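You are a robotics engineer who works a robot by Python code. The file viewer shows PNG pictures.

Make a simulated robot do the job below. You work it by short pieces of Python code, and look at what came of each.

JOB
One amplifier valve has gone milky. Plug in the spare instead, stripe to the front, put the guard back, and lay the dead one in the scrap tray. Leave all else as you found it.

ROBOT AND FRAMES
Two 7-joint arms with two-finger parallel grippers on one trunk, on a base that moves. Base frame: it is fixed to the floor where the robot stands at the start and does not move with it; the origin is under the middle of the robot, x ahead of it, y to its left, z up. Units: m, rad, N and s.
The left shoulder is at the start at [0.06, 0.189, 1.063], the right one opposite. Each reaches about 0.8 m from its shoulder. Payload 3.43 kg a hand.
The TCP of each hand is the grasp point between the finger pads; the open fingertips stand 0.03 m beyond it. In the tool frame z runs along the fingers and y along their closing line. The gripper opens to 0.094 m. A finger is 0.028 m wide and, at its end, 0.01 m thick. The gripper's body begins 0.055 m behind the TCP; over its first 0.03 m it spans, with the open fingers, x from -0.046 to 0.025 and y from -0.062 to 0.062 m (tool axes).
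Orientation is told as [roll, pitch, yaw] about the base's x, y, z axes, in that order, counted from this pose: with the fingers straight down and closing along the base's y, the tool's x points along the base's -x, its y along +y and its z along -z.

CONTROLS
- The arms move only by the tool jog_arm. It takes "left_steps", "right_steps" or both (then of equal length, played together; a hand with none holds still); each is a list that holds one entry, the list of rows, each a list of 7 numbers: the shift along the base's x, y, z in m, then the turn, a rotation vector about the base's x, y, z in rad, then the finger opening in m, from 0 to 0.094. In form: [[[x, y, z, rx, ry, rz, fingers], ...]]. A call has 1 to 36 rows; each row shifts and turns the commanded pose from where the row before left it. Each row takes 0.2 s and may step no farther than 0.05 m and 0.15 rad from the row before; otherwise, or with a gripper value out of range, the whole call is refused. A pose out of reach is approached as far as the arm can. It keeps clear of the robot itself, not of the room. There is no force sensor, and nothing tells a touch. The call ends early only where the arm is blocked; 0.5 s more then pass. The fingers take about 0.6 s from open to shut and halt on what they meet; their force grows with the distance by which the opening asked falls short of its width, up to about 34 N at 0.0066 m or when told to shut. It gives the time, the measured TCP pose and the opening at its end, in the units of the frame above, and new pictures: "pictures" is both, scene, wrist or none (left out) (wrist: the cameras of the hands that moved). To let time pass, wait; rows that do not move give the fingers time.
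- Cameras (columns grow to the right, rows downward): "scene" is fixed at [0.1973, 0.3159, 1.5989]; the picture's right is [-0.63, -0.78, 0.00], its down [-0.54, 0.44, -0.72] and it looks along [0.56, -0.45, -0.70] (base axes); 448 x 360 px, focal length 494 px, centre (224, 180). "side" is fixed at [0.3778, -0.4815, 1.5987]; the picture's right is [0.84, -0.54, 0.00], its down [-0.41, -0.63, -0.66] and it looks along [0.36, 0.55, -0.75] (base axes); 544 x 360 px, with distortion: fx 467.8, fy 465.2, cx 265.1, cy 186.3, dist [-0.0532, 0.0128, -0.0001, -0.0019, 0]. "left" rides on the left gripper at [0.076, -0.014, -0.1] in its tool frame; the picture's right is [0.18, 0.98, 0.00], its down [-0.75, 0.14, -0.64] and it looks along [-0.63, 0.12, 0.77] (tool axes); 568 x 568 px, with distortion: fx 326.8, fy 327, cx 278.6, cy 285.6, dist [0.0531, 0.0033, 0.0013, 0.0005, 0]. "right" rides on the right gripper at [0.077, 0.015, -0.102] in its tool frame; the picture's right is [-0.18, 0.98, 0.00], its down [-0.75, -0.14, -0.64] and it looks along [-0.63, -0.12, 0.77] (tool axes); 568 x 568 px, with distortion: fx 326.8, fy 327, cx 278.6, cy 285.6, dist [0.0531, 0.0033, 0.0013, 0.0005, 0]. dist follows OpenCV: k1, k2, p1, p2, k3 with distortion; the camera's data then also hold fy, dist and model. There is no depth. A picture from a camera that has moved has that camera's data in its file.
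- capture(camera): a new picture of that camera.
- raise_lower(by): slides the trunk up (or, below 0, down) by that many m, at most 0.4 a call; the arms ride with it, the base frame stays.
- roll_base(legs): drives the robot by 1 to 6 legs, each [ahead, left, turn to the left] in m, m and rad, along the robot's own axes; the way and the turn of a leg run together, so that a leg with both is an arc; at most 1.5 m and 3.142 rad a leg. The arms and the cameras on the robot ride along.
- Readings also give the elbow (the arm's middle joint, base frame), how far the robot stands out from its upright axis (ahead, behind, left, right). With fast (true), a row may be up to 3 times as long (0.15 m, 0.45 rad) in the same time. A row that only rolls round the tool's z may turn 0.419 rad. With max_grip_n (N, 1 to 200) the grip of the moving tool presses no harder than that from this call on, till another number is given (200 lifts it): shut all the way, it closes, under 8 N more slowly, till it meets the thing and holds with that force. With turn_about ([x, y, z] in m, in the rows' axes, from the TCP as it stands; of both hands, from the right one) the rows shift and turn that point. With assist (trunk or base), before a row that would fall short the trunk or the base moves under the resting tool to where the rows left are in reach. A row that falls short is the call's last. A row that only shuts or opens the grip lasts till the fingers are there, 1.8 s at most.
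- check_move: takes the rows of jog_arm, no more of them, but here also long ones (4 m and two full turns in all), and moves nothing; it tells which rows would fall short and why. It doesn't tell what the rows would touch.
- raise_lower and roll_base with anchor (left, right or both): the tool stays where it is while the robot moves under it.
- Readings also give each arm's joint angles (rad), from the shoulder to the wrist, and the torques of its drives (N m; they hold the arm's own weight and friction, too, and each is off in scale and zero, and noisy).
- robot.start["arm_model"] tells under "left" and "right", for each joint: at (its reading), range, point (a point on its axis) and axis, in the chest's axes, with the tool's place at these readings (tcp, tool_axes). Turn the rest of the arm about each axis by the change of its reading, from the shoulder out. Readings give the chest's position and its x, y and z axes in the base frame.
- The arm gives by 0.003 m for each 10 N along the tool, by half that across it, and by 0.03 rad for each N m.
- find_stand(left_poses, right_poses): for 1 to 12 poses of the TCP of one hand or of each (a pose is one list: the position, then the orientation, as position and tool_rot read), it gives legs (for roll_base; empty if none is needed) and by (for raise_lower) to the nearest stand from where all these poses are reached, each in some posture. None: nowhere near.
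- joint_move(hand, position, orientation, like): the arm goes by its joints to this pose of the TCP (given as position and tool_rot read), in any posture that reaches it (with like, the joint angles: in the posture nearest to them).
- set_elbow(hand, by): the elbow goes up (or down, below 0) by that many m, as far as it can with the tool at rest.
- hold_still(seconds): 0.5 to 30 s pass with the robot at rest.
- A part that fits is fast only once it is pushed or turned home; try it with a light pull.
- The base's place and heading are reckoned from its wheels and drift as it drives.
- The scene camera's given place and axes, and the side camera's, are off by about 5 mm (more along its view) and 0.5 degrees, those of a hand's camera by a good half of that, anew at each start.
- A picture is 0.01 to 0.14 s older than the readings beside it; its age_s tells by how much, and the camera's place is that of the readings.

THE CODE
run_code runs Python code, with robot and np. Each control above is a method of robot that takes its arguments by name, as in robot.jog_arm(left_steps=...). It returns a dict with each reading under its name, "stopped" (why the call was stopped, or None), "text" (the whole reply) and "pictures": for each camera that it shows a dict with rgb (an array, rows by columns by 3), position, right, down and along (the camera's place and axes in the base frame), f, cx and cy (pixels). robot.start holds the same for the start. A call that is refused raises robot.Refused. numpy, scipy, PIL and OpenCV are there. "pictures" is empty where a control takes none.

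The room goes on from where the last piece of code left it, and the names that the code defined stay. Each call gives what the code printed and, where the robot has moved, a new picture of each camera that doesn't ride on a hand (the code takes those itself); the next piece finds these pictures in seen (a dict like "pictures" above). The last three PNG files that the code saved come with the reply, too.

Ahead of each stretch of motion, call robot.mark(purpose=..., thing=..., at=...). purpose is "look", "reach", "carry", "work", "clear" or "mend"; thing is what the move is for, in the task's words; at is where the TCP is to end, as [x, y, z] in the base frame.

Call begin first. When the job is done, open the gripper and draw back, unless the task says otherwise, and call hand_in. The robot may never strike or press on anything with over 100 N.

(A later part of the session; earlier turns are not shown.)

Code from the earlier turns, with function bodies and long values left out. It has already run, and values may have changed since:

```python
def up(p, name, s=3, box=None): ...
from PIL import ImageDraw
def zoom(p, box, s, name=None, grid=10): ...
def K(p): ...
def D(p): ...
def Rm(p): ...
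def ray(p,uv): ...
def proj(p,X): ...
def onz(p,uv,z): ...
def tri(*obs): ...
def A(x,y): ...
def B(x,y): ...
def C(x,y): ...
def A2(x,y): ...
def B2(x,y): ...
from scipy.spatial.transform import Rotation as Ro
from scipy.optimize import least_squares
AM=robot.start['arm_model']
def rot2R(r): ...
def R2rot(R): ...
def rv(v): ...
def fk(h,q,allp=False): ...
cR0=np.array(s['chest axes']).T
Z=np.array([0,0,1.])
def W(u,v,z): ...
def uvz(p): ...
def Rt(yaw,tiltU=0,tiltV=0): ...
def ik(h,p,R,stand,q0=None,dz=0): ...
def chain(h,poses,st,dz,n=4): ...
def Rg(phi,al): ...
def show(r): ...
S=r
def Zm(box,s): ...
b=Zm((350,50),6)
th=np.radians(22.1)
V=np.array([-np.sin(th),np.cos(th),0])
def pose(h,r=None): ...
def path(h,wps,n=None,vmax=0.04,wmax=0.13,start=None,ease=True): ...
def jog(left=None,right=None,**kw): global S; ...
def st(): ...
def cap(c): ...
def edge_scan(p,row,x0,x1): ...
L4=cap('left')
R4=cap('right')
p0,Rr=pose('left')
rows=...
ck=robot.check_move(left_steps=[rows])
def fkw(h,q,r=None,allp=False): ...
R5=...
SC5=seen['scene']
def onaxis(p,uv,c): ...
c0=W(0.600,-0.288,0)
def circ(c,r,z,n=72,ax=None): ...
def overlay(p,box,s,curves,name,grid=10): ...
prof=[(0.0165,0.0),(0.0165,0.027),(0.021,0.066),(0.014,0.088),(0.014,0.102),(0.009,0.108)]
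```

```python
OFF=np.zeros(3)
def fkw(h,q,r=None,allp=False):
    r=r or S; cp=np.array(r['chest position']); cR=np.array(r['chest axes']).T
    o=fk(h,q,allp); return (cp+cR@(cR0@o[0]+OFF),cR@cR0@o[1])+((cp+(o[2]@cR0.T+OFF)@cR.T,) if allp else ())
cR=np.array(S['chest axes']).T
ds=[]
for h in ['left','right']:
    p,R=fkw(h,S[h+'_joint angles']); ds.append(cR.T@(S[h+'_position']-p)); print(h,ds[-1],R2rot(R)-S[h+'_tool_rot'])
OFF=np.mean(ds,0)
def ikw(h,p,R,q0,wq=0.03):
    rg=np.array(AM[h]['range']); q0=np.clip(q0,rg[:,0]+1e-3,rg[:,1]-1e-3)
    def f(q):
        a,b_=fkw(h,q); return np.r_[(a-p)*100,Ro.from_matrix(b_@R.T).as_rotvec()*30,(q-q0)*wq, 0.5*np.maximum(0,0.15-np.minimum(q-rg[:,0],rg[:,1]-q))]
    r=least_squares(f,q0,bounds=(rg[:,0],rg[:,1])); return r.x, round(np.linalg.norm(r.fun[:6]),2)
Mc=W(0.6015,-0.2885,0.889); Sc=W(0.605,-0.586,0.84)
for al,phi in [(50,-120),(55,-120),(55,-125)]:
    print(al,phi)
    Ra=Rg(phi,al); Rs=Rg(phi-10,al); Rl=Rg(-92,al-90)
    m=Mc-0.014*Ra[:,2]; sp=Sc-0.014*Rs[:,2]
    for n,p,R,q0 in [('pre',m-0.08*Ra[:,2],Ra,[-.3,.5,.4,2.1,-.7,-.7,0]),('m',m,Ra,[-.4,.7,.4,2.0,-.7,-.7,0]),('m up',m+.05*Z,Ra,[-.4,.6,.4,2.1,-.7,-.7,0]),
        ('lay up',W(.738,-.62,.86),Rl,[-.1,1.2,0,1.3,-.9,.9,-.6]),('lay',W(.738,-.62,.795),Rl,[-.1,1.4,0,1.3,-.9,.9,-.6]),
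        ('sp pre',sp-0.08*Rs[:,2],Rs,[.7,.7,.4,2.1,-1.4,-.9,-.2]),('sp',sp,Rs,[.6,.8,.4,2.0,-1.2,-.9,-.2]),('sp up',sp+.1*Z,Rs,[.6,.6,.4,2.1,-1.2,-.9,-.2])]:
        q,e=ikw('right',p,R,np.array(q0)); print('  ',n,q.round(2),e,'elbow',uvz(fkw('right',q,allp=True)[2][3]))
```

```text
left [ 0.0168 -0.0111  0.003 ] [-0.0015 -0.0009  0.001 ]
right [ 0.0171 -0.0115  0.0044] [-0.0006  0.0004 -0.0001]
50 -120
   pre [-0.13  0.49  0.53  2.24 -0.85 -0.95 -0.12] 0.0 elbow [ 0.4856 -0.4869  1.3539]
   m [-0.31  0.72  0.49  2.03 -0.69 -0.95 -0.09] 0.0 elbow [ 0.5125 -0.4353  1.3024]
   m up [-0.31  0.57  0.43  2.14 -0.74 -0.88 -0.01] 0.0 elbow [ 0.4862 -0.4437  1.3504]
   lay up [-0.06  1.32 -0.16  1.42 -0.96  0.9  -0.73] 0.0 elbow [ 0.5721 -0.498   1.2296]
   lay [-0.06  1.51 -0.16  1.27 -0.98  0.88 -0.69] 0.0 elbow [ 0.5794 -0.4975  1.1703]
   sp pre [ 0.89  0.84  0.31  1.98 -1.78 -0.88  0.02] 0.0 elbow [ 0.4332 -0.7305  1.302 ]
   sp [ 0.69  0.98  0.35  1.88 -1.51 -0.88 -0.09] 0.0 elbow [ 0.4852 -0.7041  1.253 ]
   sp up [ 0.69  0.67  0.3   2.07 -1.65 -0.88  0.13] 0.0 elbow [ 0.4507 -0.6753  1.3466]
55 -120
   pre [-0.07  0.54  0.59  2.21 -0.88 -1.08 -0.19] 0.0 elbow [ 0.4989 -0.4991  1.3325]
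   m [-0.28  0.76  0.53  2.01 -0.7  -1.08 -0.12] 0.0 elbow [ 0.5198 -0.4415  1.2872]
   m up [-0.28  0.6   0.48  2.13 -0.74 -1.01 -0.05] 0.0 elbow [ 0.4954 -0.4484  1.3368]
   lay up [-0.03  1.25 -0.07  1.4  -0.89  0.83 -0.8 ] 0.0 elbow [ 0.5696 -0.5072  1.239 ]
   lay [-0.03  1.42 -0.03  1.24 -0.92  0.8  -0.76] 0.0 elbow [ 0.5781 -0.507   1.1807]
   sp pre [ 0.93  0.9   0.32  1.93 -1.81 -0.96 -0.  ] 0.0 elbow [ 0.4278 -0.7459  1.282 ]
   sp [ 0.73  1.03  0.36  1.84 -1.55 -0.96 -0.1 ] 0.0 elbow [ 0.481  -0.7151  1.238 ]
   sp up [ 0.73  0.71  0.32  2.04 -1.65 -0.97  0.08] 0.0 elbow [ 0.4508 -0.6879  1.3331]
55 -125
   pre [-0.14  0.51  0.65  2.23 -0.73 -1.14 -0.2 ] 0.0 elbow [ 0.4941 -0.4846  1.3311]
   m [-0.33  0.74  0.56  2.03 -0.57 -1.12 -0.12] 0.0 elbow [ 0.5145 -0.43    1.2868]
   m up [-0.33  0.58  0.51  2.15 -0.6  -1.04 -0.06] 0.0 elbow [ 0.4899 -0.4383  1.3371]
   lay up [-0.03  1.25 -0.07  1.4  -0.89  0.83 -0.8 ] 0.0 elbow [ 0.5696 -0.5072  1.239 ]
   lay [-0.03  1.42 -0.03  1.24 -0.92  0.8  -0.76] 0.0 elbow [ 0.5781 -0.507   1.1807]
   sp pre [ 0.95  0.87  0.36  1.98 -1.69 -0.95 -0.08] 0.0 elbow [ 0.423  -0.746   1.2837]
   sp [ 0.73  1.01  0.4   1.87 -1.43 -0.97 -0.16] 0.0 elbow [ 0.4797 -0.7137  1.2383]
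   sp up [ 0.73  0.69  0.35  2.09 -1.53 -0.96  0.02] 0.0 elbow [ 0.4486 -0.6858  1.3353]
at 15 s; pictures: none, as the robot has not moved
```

```python
AL,PHI=52,-120
Ra=Rg(PHI,AL); m=Mc-0.014*Ra[:,2]; pre=m-0.075*Ra[:,2]
q1,e=ikw('right',pre,Ra,np.array([-.15,.5,.5,2.2,-.8,-.95,-.1])); print(q1,e)
def simj(q0,q1,n=8,extra=None):
    for k in np.linspace(0,1,n+1):
        p,R,ps=fkw('right',q0+(q1-q0)*k,allp=True)
        print(round(k,2),'tcp',uvz(p),'cam',uvz(p+R@np.array([.077,.015,-.102])),'wrist',uvz(ps[5]), *([] if extra is None else ['x',uvz(p+R@extra)]))
simj(np.array(S['right_joint angles']),q1)
robot.mark(purpose='reach',thing='milky valve',at=m.tolist())
S=robot.joint_move(hand='right',position=pre.tolist(),orientation=R2rot(Ra).tolist(),like=q1.tolist()); st()
print('want',uvz(pre),R2rot(Ra))
R6=cap('right'); up(R6,'a.png',2)
```

```text
[-0.1211  0.5286  0.5488  2.2203 -0.8441 -1.0076 -0.1487] 0.0
0.0 tcp [ 0.5229 -0.4589  1.1239] cam [ 0.446  -0.4441  1.226 ] wrist [ 0.523  -0.4597  1.3289]
0.12 tcp [ 0.5574 -0.4688  1.0897] cam [ 0.4677 -0.4586  1.1813] wrist [ 0.5331 -0.4608  1.293 ]
0.25 tcp [ 0.5858 -0.4716  1.0578] cam [ 0.4861 -0.472   1.1391] wrist [ 0.5387 -0.4631  1.2571]
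0.38 tcp [ 0.6066 -0.4659  1.0279] cam [ 0.5008 -0.4821  1.0992] wrist [ 0.5398 -0.4662  1.2216]
0.5 tcp [ 0.6182 -0.4518  1.0002] cam [ 0.5109 -0.4873  1.0615] wrist [ 0.5365 -0.4701  1.1872]
0.62 tcp [ 0.6196 -0.4304  0.9758] cam [ 0.5155 -0.4867  1.0263] wrist [ 0.5292 -0.4745  1.1544]
0.75 tcp [ 0.6105 -0.4041  0.9568] cam [ 0.5136 -0.4802  0.9943] wrist [ 0.5181 -0.4792  1.1236]
0.88 tcp [ 0.5919 -0.3759  0.9455] cam [ 0.5049 -0.4683  0.9669] wrist [ 0.5034 -0.4842  1.0954]
1.0 tcp [ 0.5664 -0.3492  0.9438] cam [ 0.4896 -0.4524  0.9459] wrist [ 0.4857 -0.4891  1.07  ]
stopped None t 17.7
left uvz [ 0.5996 -0.0219  1.1158] rot [0.0, 0.0, -1.187] w 0.0157 q [0.333, 0.185, 0.192, 1.826, 0.0, 0.937, -1.901] tau [0.48, -13.32, -9.16, -4.77, 0.01, -0.08, -0.17]
right uvz [ 0.5655 -0.3497  0.9431] rot [-0.005, -0.908, 1.434] w 0.0939 q [-0.126, 0.485, 0.632, 2.169, -0.841, -1.002, -0.14] tau [0.29, -10.31, -6.0, -0.43, -0.08, -0.93, -0.04]
want [ 0.5664 -0.3492  0.9438] [-0.     -0.9076  1.4329]
at 18 s; pictures: scene, side, a.png
```

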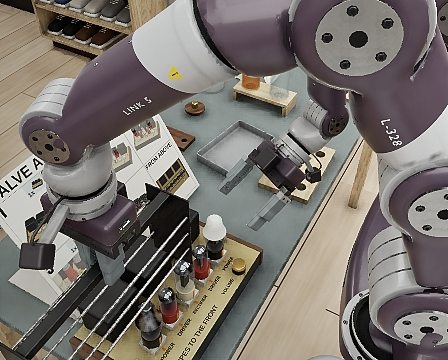

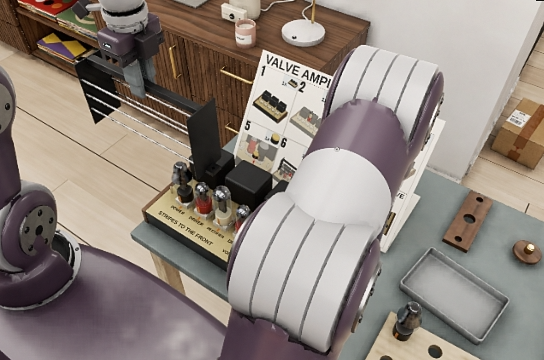

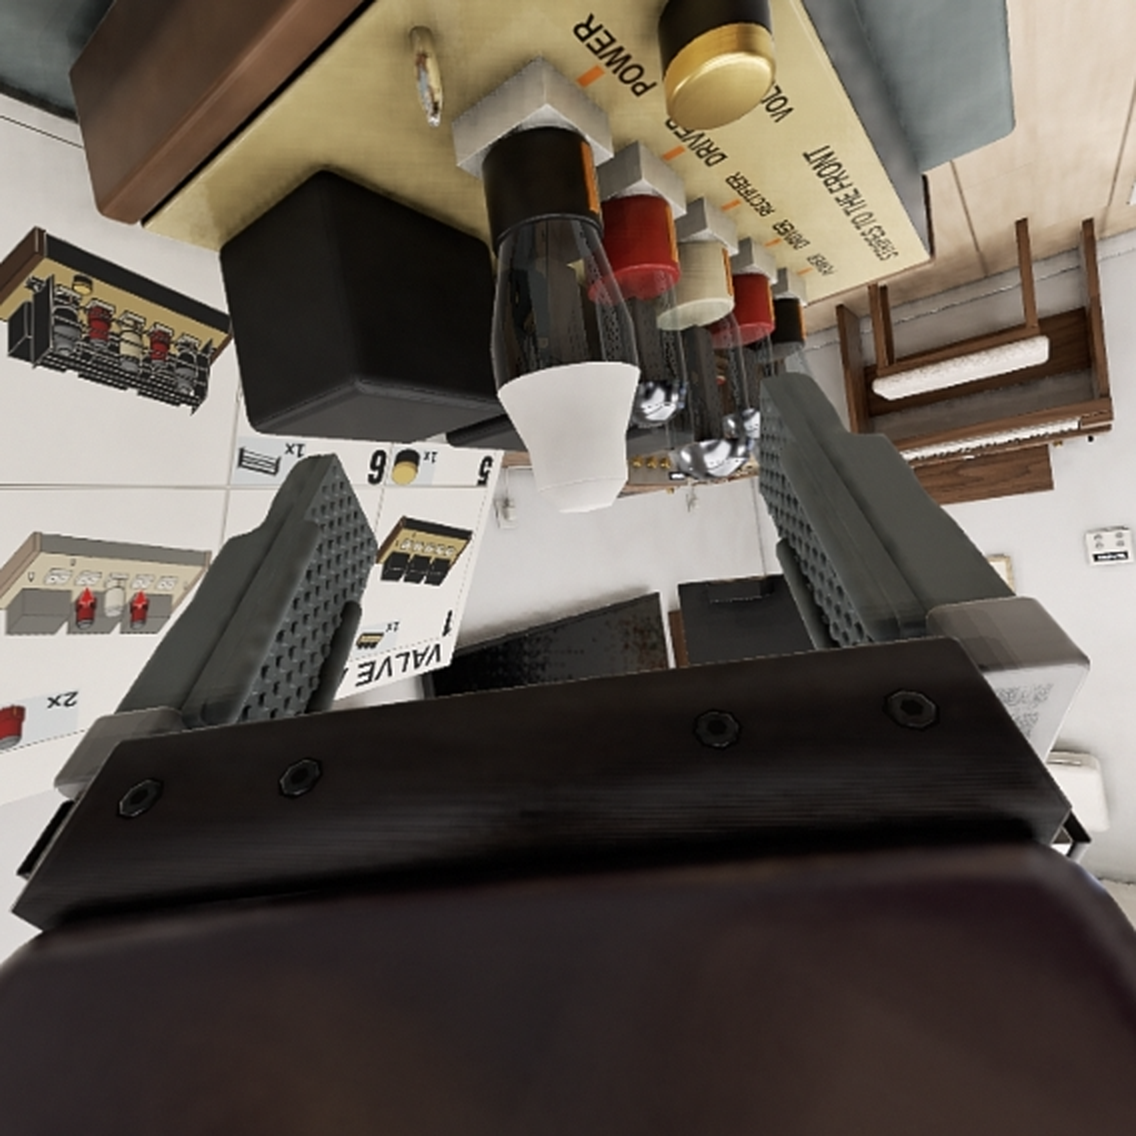

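```python
S6=S
overlay(R6,(190,0,400,140),7,[],'a.png')
overlay(R6,(220,10,350,270),5,[circ(Mc,r,0.822+h) for r,h in prof],'b.png')
pr,Rr=pose('right')
overlay(R6,(130,170,450,330),5,[np.array([pr+Rr@np.array([x,y,z]) for x,z in [(0.014,0),(0.014,0.03),(-0.014,0.03),(-0.014,0)]]) for y in (-0.047,0.047)],'c.png')
```

```text
at 18 s; pictures: a.png, b.png, c.png
```

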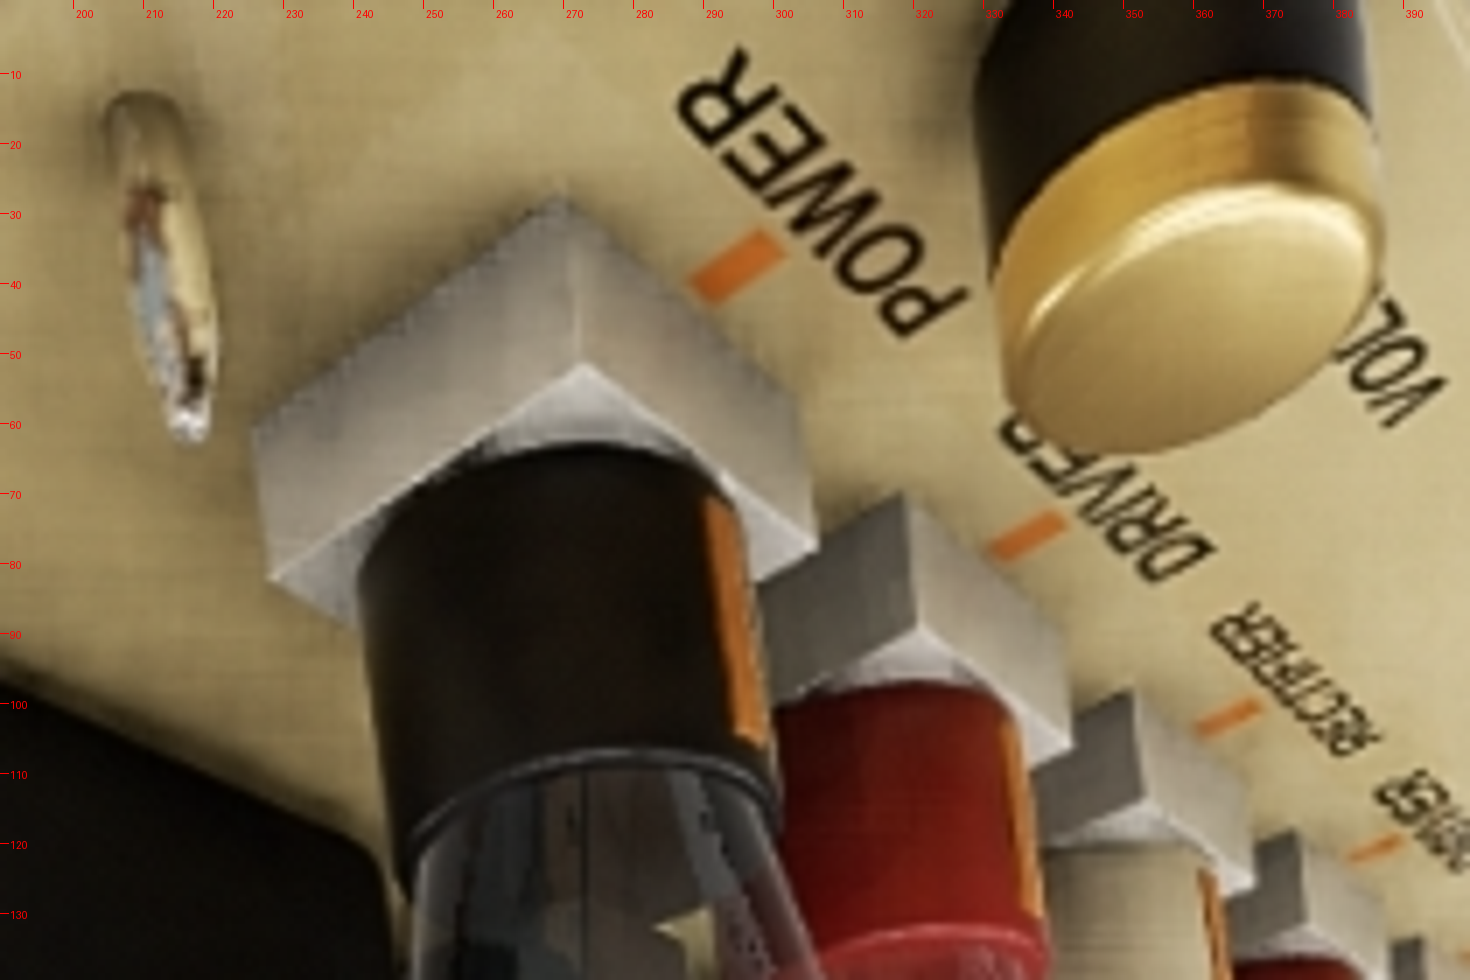

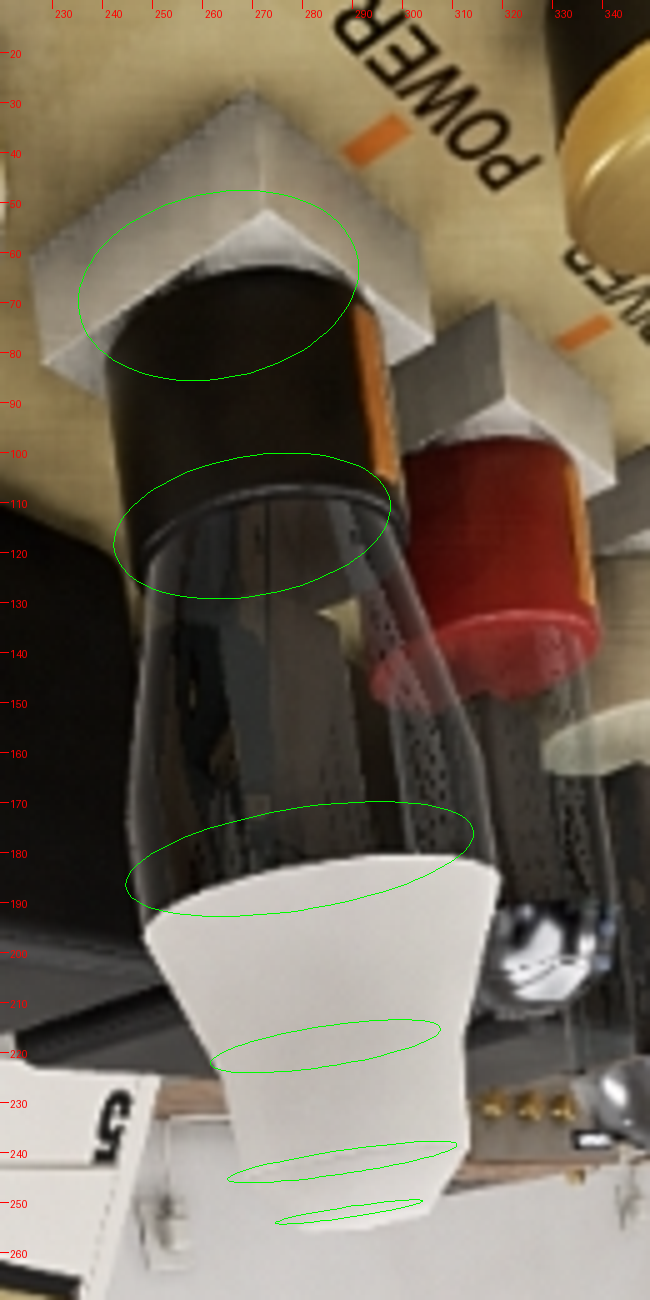

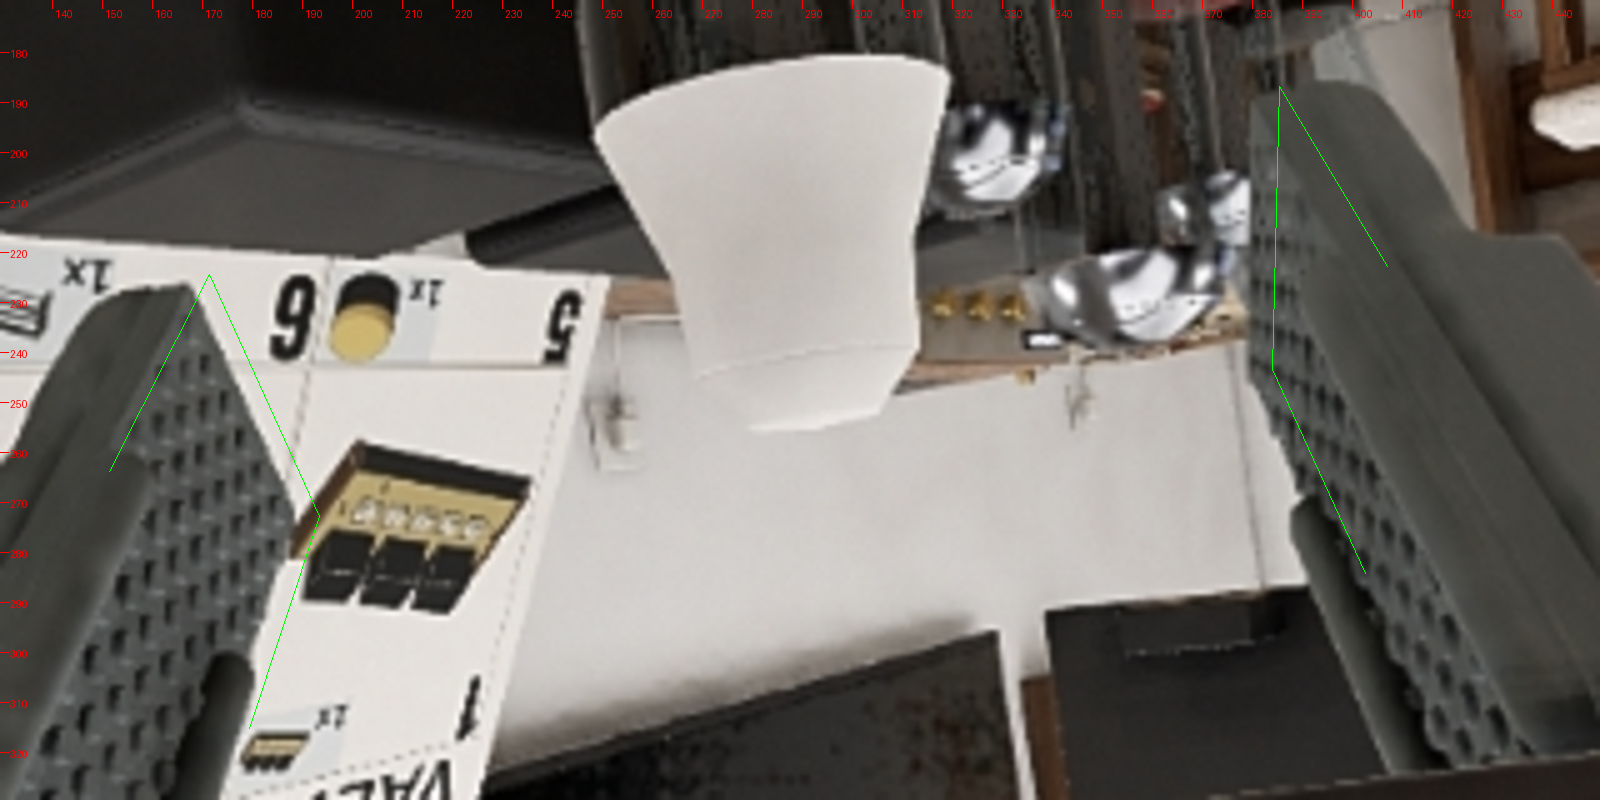

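```python
def toolpose(S_,h='right'): return np.array(S_[h+'_position']), rot2R(S_[h+'_tool_rot'])
def corr(p,x):
    q=dict(p); R=Rm(p); Rn=rv(x[3:6]).T@R
    q['position']=np.array(p['position'])+R.T@x[:3]; q['right'],q['down'],q['along']=Rn; return q
def ortho(p):
    u_,_,vt=np.linalg.svd(Rm(p)); q=dict(p); q['right'],q['down'],q['along']=u_@vt; return q
za=Zm((190,0),7); zb=Zm((400,110),11); zf=Zm((130,170),5)
# landmark: (kind, socket index from the right, su, sv, top)
obs={'R6':[(('s',0,-1,-1,1),za(582,365)),(('s',0,-1,1,1),za(816,545)),(('s',0,1,-1,1),za(271,578)),(('s',0,-1,-1,0),za(562,197)),(('s',0,1,-1,0),za(252,433)),(('s',0,-1,1,0),za(797,400)),
 (('s',1,-1,-1,1),za(920,627)),(('s',1,-1,1,1),za(1072,745)),(('s',1,-1,-1,0),za(905,491)),(('s',2,-1,-1,1),za(1145,800)),(('s',2,-1,1,1),za(1252,883)),(('s',2,-1,-1,0),za(1131,690)),(('s',3,-1,-1,1),za(1308,922)),(('s',3,-1,-1,0),za(1296,830)),
 (('m',0),za(739,267)),(('m',1),za(1027,537)),(('m',2),za(1229,718)),(('m',3),za(1377,849)),(('p',1),za(190,438)),(('p',0),za(143,115))],
 'R5':[(('s',0,-1,-1,1),zb(242,236)),(('s',0,-1,1,1),zb(597,170)),(('s',0,1,-1,1),zb(211,572)),(('s',0,-1,-1,0),zb(208,215)),(('s',1,-1,-1,1),zb(792,121)),(('s',1,-1,1,1),zb(1173,45)),(('s',1,-1,-1,0),zb(748,102)),(('m',0),zb(385,128)),(('m',1),b(807,363)),(('m',2),b(1127,293)),(('s',2,-1,1,1),b(1271,314)),(('p',1),b(295,629)),(('p',0),b(268,597))]}
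views={'R5':ortho(R5),'R6':ortho(R6)}
fing=[((1,-1),zf(190,286)),((-1,-1),zf(296,522)),((1,1),zf(1252,100)),((-1,1),zf(1250,385))]
def lm(k,g):
    u0,v0,z0,yaw,sp_,hs,hh,mo,po,ph=g
    if k[0]=='s': l=[k[2]*hs,k[1]*sp_+k[3]*hs,k[4]*hh]
    if k[0]=='m': l=[-mo,k[1]*sp_,0]
    if k[0]=='p': l=[0,-po,k[1]*ph]
    return W(u0,v0,z0)+rv(Z*(th+yaw))@np.array(l)
p6,Rr6=toolpose(S6)
def BA(prior=0.003):
    names=list(obs)
    def res(x):
        cam=x[:6]; g=x[6:16]; fw=x[16]; out=[cam[:3]/prior,cam[3:]/0.005,[(fw-0.0135)/0.001,(x[17]-0.03)/0.0007]]
        for i,n in enumerate(names):
            e=x[18+6*i:24+6*i]; pv=corr(corr(views[n],cam),e); out+=[e[:3]/0.0005,e[3:]/0.0015]
            out.append(((proj(pv,[lm(k,g) for k,_ in obs[n]])-np.array([q for _,q in obs[n]]))/0.5).ravel())
        pv=corr(views['R6'],cam)
        out.append(((proj(pv,[p6+Rr6@np.array([k[0]*fw,k[1]*0.04695,x[17]]) for k,_ in fing])-np.array([q for _,q in fing]))/1.0).ravel())
        return np.concatenate(out)
    x0=np.r_[np.zeros(6),0.6015,-0.2885,0.812,0,0.052,0.017,0.014,0.022,0.044,0.025,0.0135,0.03,np.zeros(6*len(names))]
    r=least_squares(res,x0,x_scale=0.001); sg=np.sqrt(np.diag(np.linalg.inv(r.jac.T@r.jac)))
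    print('rms',np.sqrt(np.mean(r.fun**2)),'max',abs(r.fun).max()); print('cam',r.x[:6],sg[:6]); print('geo',r.x[6:18]); print('sig',sg[6:18]); print('per view',r.x[18:].reshape(-1,6))
    return r
ba=BA(); CAM=ba.x[:6]; GEO=ba.x[6:16]
R6c=corr(corr(views['R6'],CAM),ba.x[24:30])
Mc=W(GEO[0],GEO[1],0); zs=GEO[2]+GEO[6]; print('socket top',zs)
zc=Zm((220,10),5)
for n,q in dict(bl=(143,935),br=(500,877),wl=(127,790),wr=(482,760),nl=(220,1065),nr=(464,1030),tl=(243,1172),tr=(468,1150),ttl=(300,1230),ttr=(428,1213),basetl=(140,560),basetr=(407,520),basebl=(105,375),basebr=(378,320)).items():
    z,r_=onaxis(R6c,zc(*q),Mc); print(n,round(z-zs,4),round(r_,4))
```

```text
rms 0.641510644379982 max 2.1274239844214335
cam [ 0.001  -0.0005 -0.0011  0.0006  0.0066  0.0014] [0.0006 0.0006 0.0008 0.0025 0.0034 0.0022]
geo [ 0.5991 -0.2847  0.8147 -0.0023  0.0518  0.0166  0.0119  0.0215  0.0433
  0.0206  0.014   0.0296]
sig [0.0009 0.0012 0.0013 0.0035 0.0003 0.0001 0.0002 0.0002 0.0004 0.0003
 0.0003 0.0007]
per view [[-0.0002  0.0001 -0.0003 -0.0003 -0.0004  0.0004]
 [ 0.0004 -0.0001 -0.      0.0004  0.001   0.0002]]
socket top 0.8266451491550706
bl 0.066 0.0211
br 0.0661 -0.0226
wl 0.0487 0.0205
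wr 0.0522 -0.0224
nl 0.0827 0.0142
nr 0.0831 -0.0159
tl 0.096 0.0133
tr 0.0975 -0.0143
ttl 0.104 0.0074
ttr 0.1043 -0.0085
basetl 0.022 0.0149
basetr 0.023 -0.0174
basebl 0.0006 0.0158
basebr 0.0002 -0.0172
at 18 s; pictures: none, as the robot has not moved
```

```python
Gm=W(0.5985,-0.2843,0.885); m=Gm-0.014*Ra[:,2]
p0,Rr=pose('right')
rows=path('right',[(p0+(m-p0)*0.45,Ra,0.058),(m,Ra,0.056)],vmax=0.022)
print(np.array(rows))
jog(right=rows)
print('want',uvz(m),R2rot(Ra))
S7=S; R7=cap('right'); up(R7,'a.png',2)
```

```text
[[ 0.0006  0.0087 -0.0069 -0.      0.001   0.0009  0.0829]
 [ 0.0011  0.0157 -0.0125 -0.      0.0017  0.0016  0.0626]
 [ 0.0011  0.0157 -0.0125 -0.      0.0004  0.0004  0.0573]
 [ 0.0011  0.0157 -0.0125  0.      0.      0.      0.0564]
 [ 0.0005  0.0063 -0.005   0.      0.      0.      0.056 ]]
stopped None t 19.1
left uvz [ 0.5996 -0.0217  1.1157] rot [0.0, 0.0, -1.187] w 0.0157 q [0.333, 0.183, 0.192, 1.827, 0.0, 0.937, -1.901] tau [0.49, -12.72, -9.24, -4.89, -0.01, -0.1, -0.15]
right uvz [ 0.594  -0.2942  0.8941] rot [0.005, -0.906, 1.436] w 0.0568 q [-0.316, 0.684, 0.627, 1.937, -0.689, -0.988, -0.087] tau [0.45, -12.15, -6.49, -0.69, 0.06, -0.96, -0.07]
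want [ 0.593  -0.2939  0.8936] [-0.     -0.9076  1.4329]
at 19 s; pictures: scene, side, a.png
```

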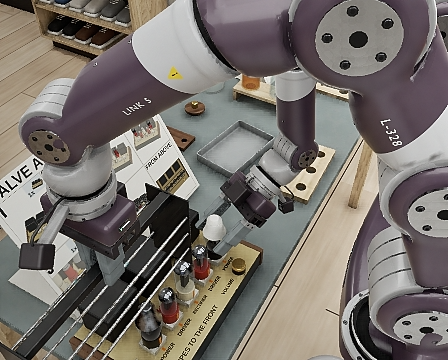

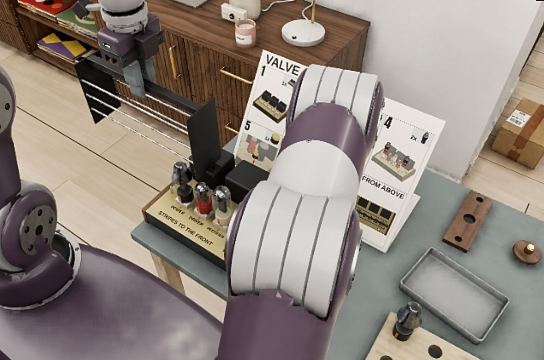

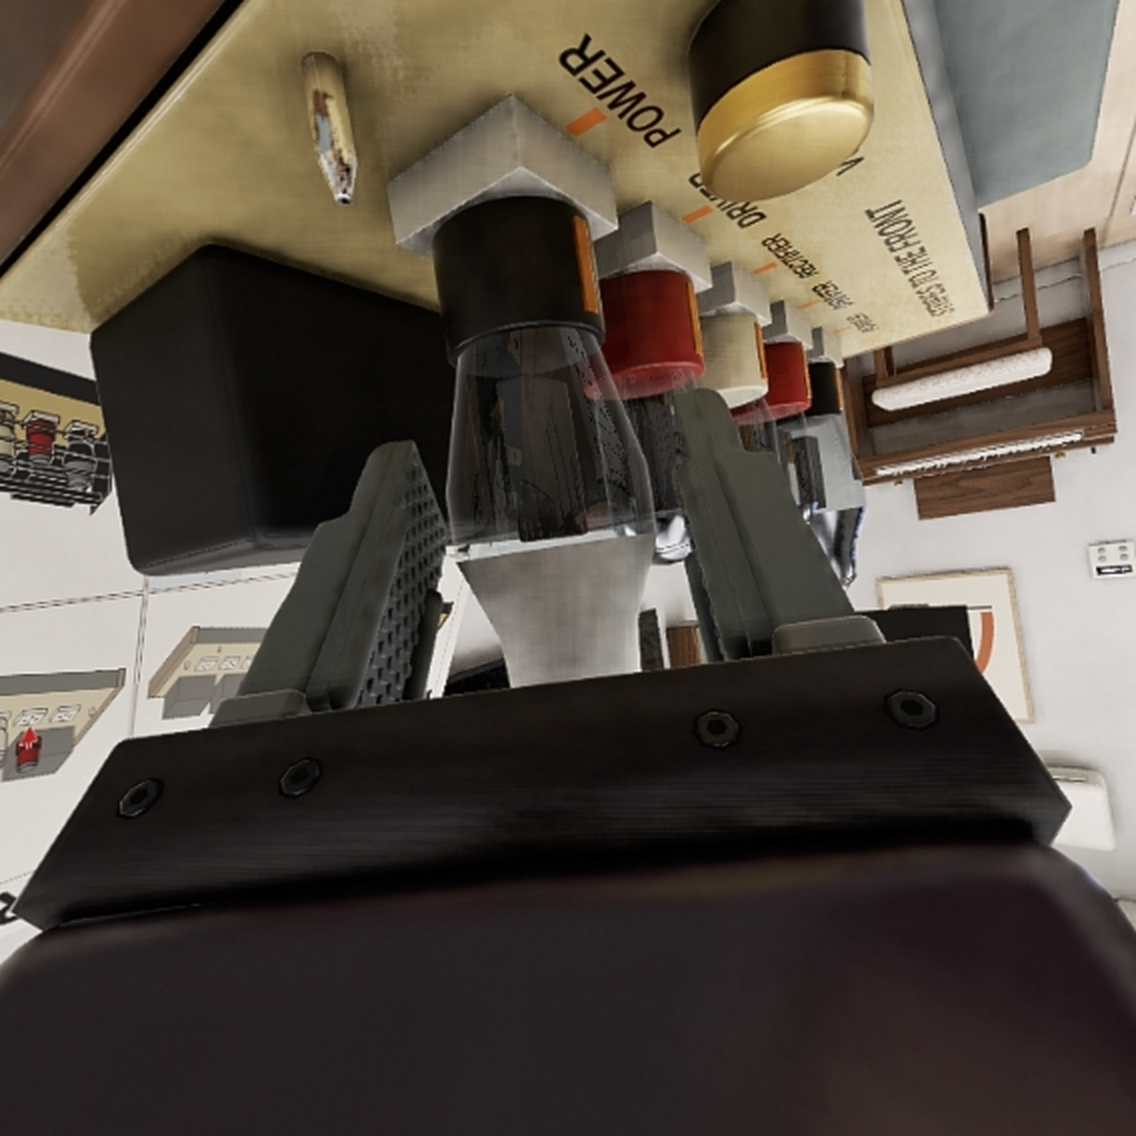

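```python
zoom(R7,(140,0,400,200),6,'a.png')
R7c=corr(ortho(R7),CAM); pr,Rr=pose('right')
prof=[(0.0163,0.0),(0.0163,0.023),(0.0217,0.050),(0.0217,0.066),(0.015,0.083),(0.0138,0.097),(0.008,0.104)]
overlay(R7c,(170,80,390,350),5,[circ(Gm,r,zs+h) for r,h in prof]+[np.array([pr+Rr@np.array([x,y,z]) for x,z in [(0.014,0),(0.014,0.03),(-0.014,0.03),(-0.014,0)]]) for y in (-0.0284,0.0284)],'b.png')
```

```text
at 19 s; pictures: a.png, b.png
```

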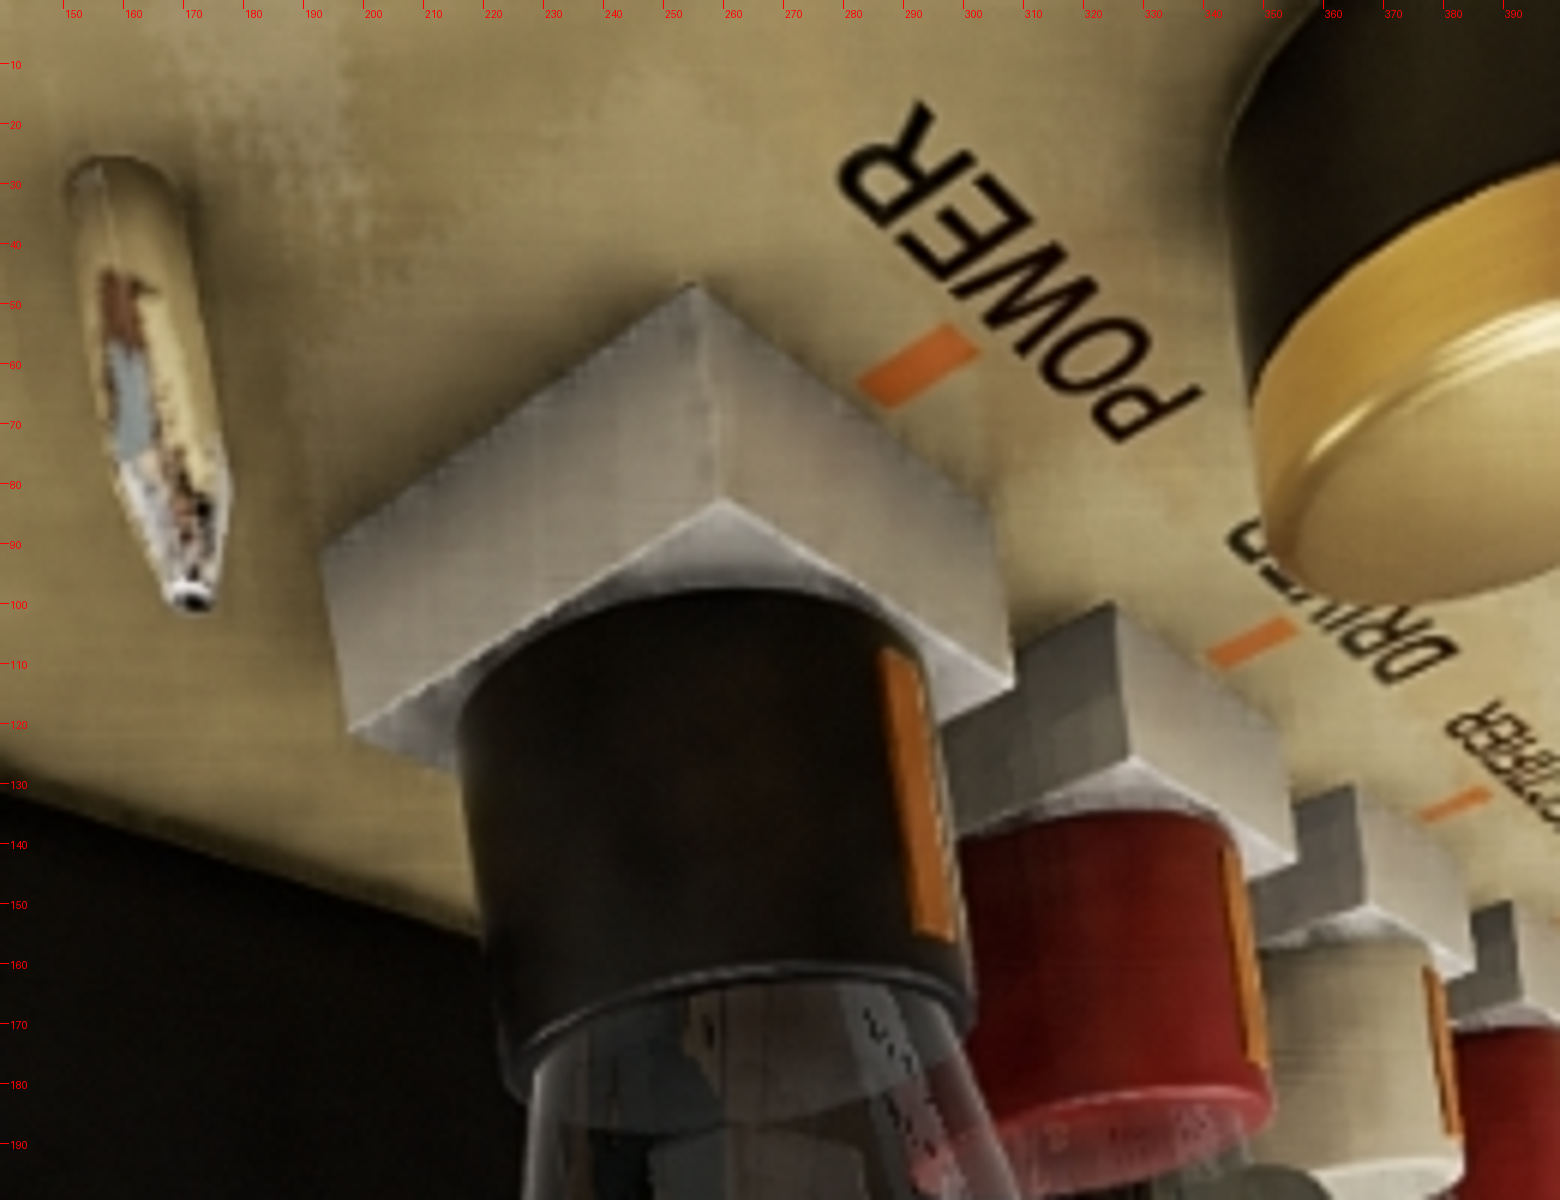

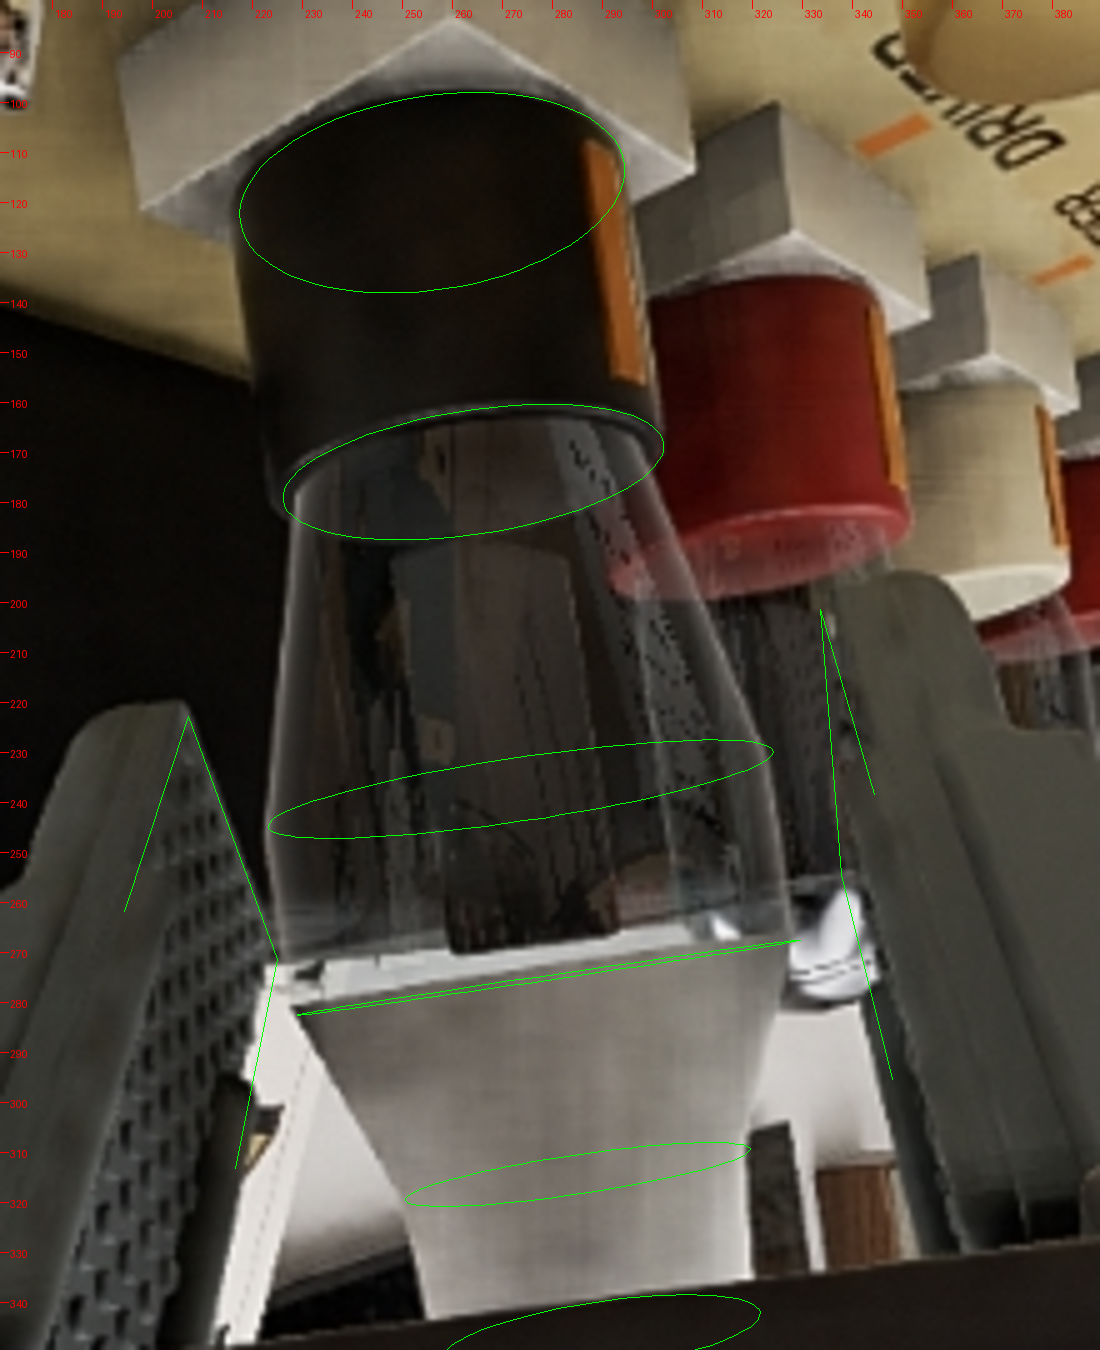

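```python
jog(right=[[0,0,0,0,0,0,0.0]],max_grip_n=20)
S8=S; R8=cap('right'); zoom(R8,(140,0,400,350),4,'a.png')
```

```text
stopped None t 19.8
left uvz [ 0.5996 -0.0218  1.1158] rot [0.0, 0.0, -1.187] w 0.0157 q [0.333, 0.183, 0.192, 1.827, 0.0, 0.937, -1.901] tau [0.48, -12.86, -9.22, -4.83, 0.0, -0.07, -0.15]
right uvz [ 0.594 -0.293  0.894] rot [0.002, -0.9, 1.433] w 0.0429 q [-0.318, 0.684, 0.625, 1.937, -0.688, -0.983, -0.082] tau [-0.41, -11.96, -6.78, -1.06, -0.06, -0.97, 0.04]
at 20 s; pictures: scene, side, a.png
```

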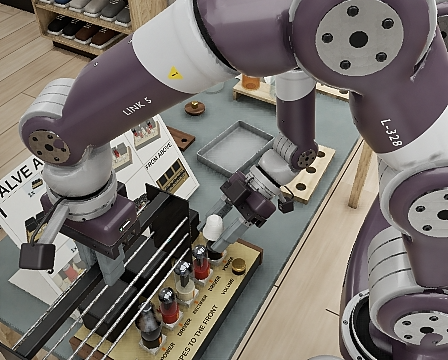

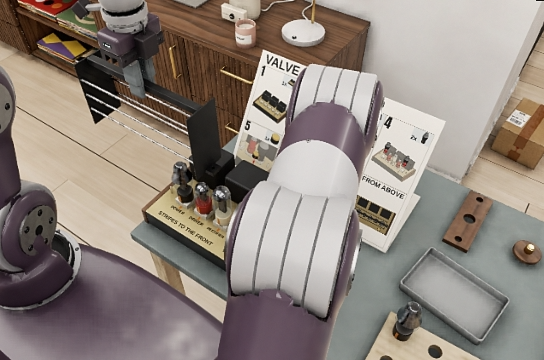

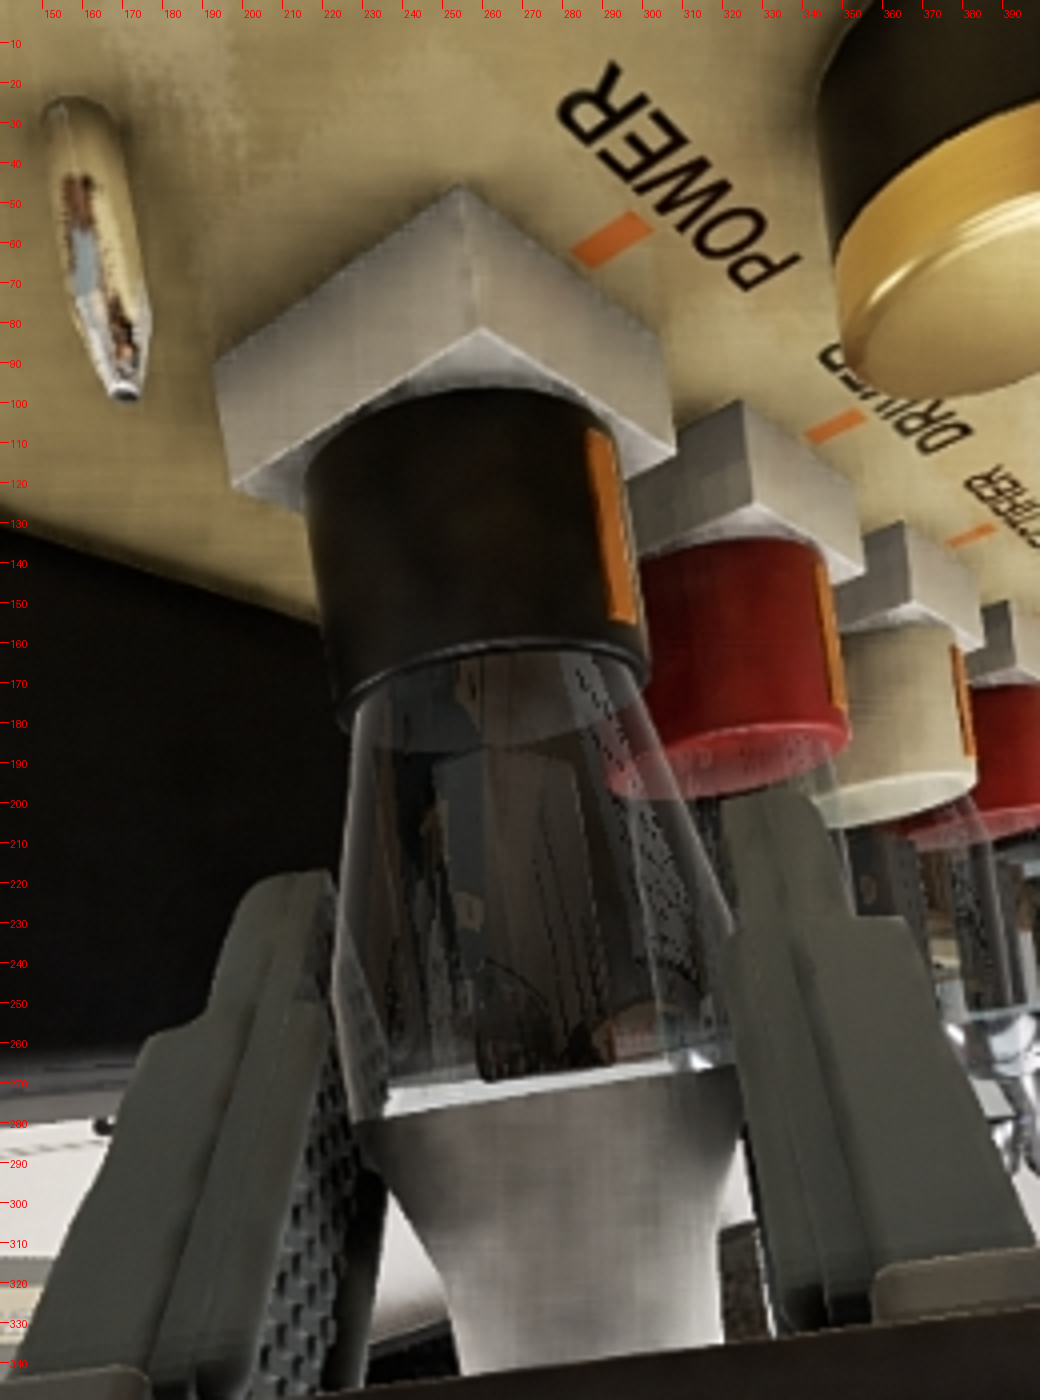

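```python
robot.mark(purpose='work',thing='milky valve',at=(pose('right')[0]+0.03*Z).tolist())
jog(right=[[0,0,dz,0,0,0,0] for dz in (0.002,0.003,0.004,0.006,0.008,0.007)])
S9=S; R9=cap('right'); zoom(R9,(140,0,400,350),4,'a.png')
```

```text
stopped None t 21.4
left uvz [ 0.5999 -0.0235  1.117 ] rot [0.0, 0.0, -1.186] w 0.0157 q [0.333, 0.183, 0.192, 1.827, 0.0, 0.937, -1.901] tau [0.37, -12.21, -9.24, -5.15, -0.01, -0.06, -0.15]
right uvz [ 0.5942 -0.2946  0.9249] rot [0.005, -0.906, 1.434] w 0.0424 q [-0.314, 0.588, 0.6, 2.011, -0.714, -0.951, -0.044] tau [0.24, -11.35, -7.08, -1.39, -0.09, -1.08, 0.03]
at 21 s; pictures: scene, side, a.png
```

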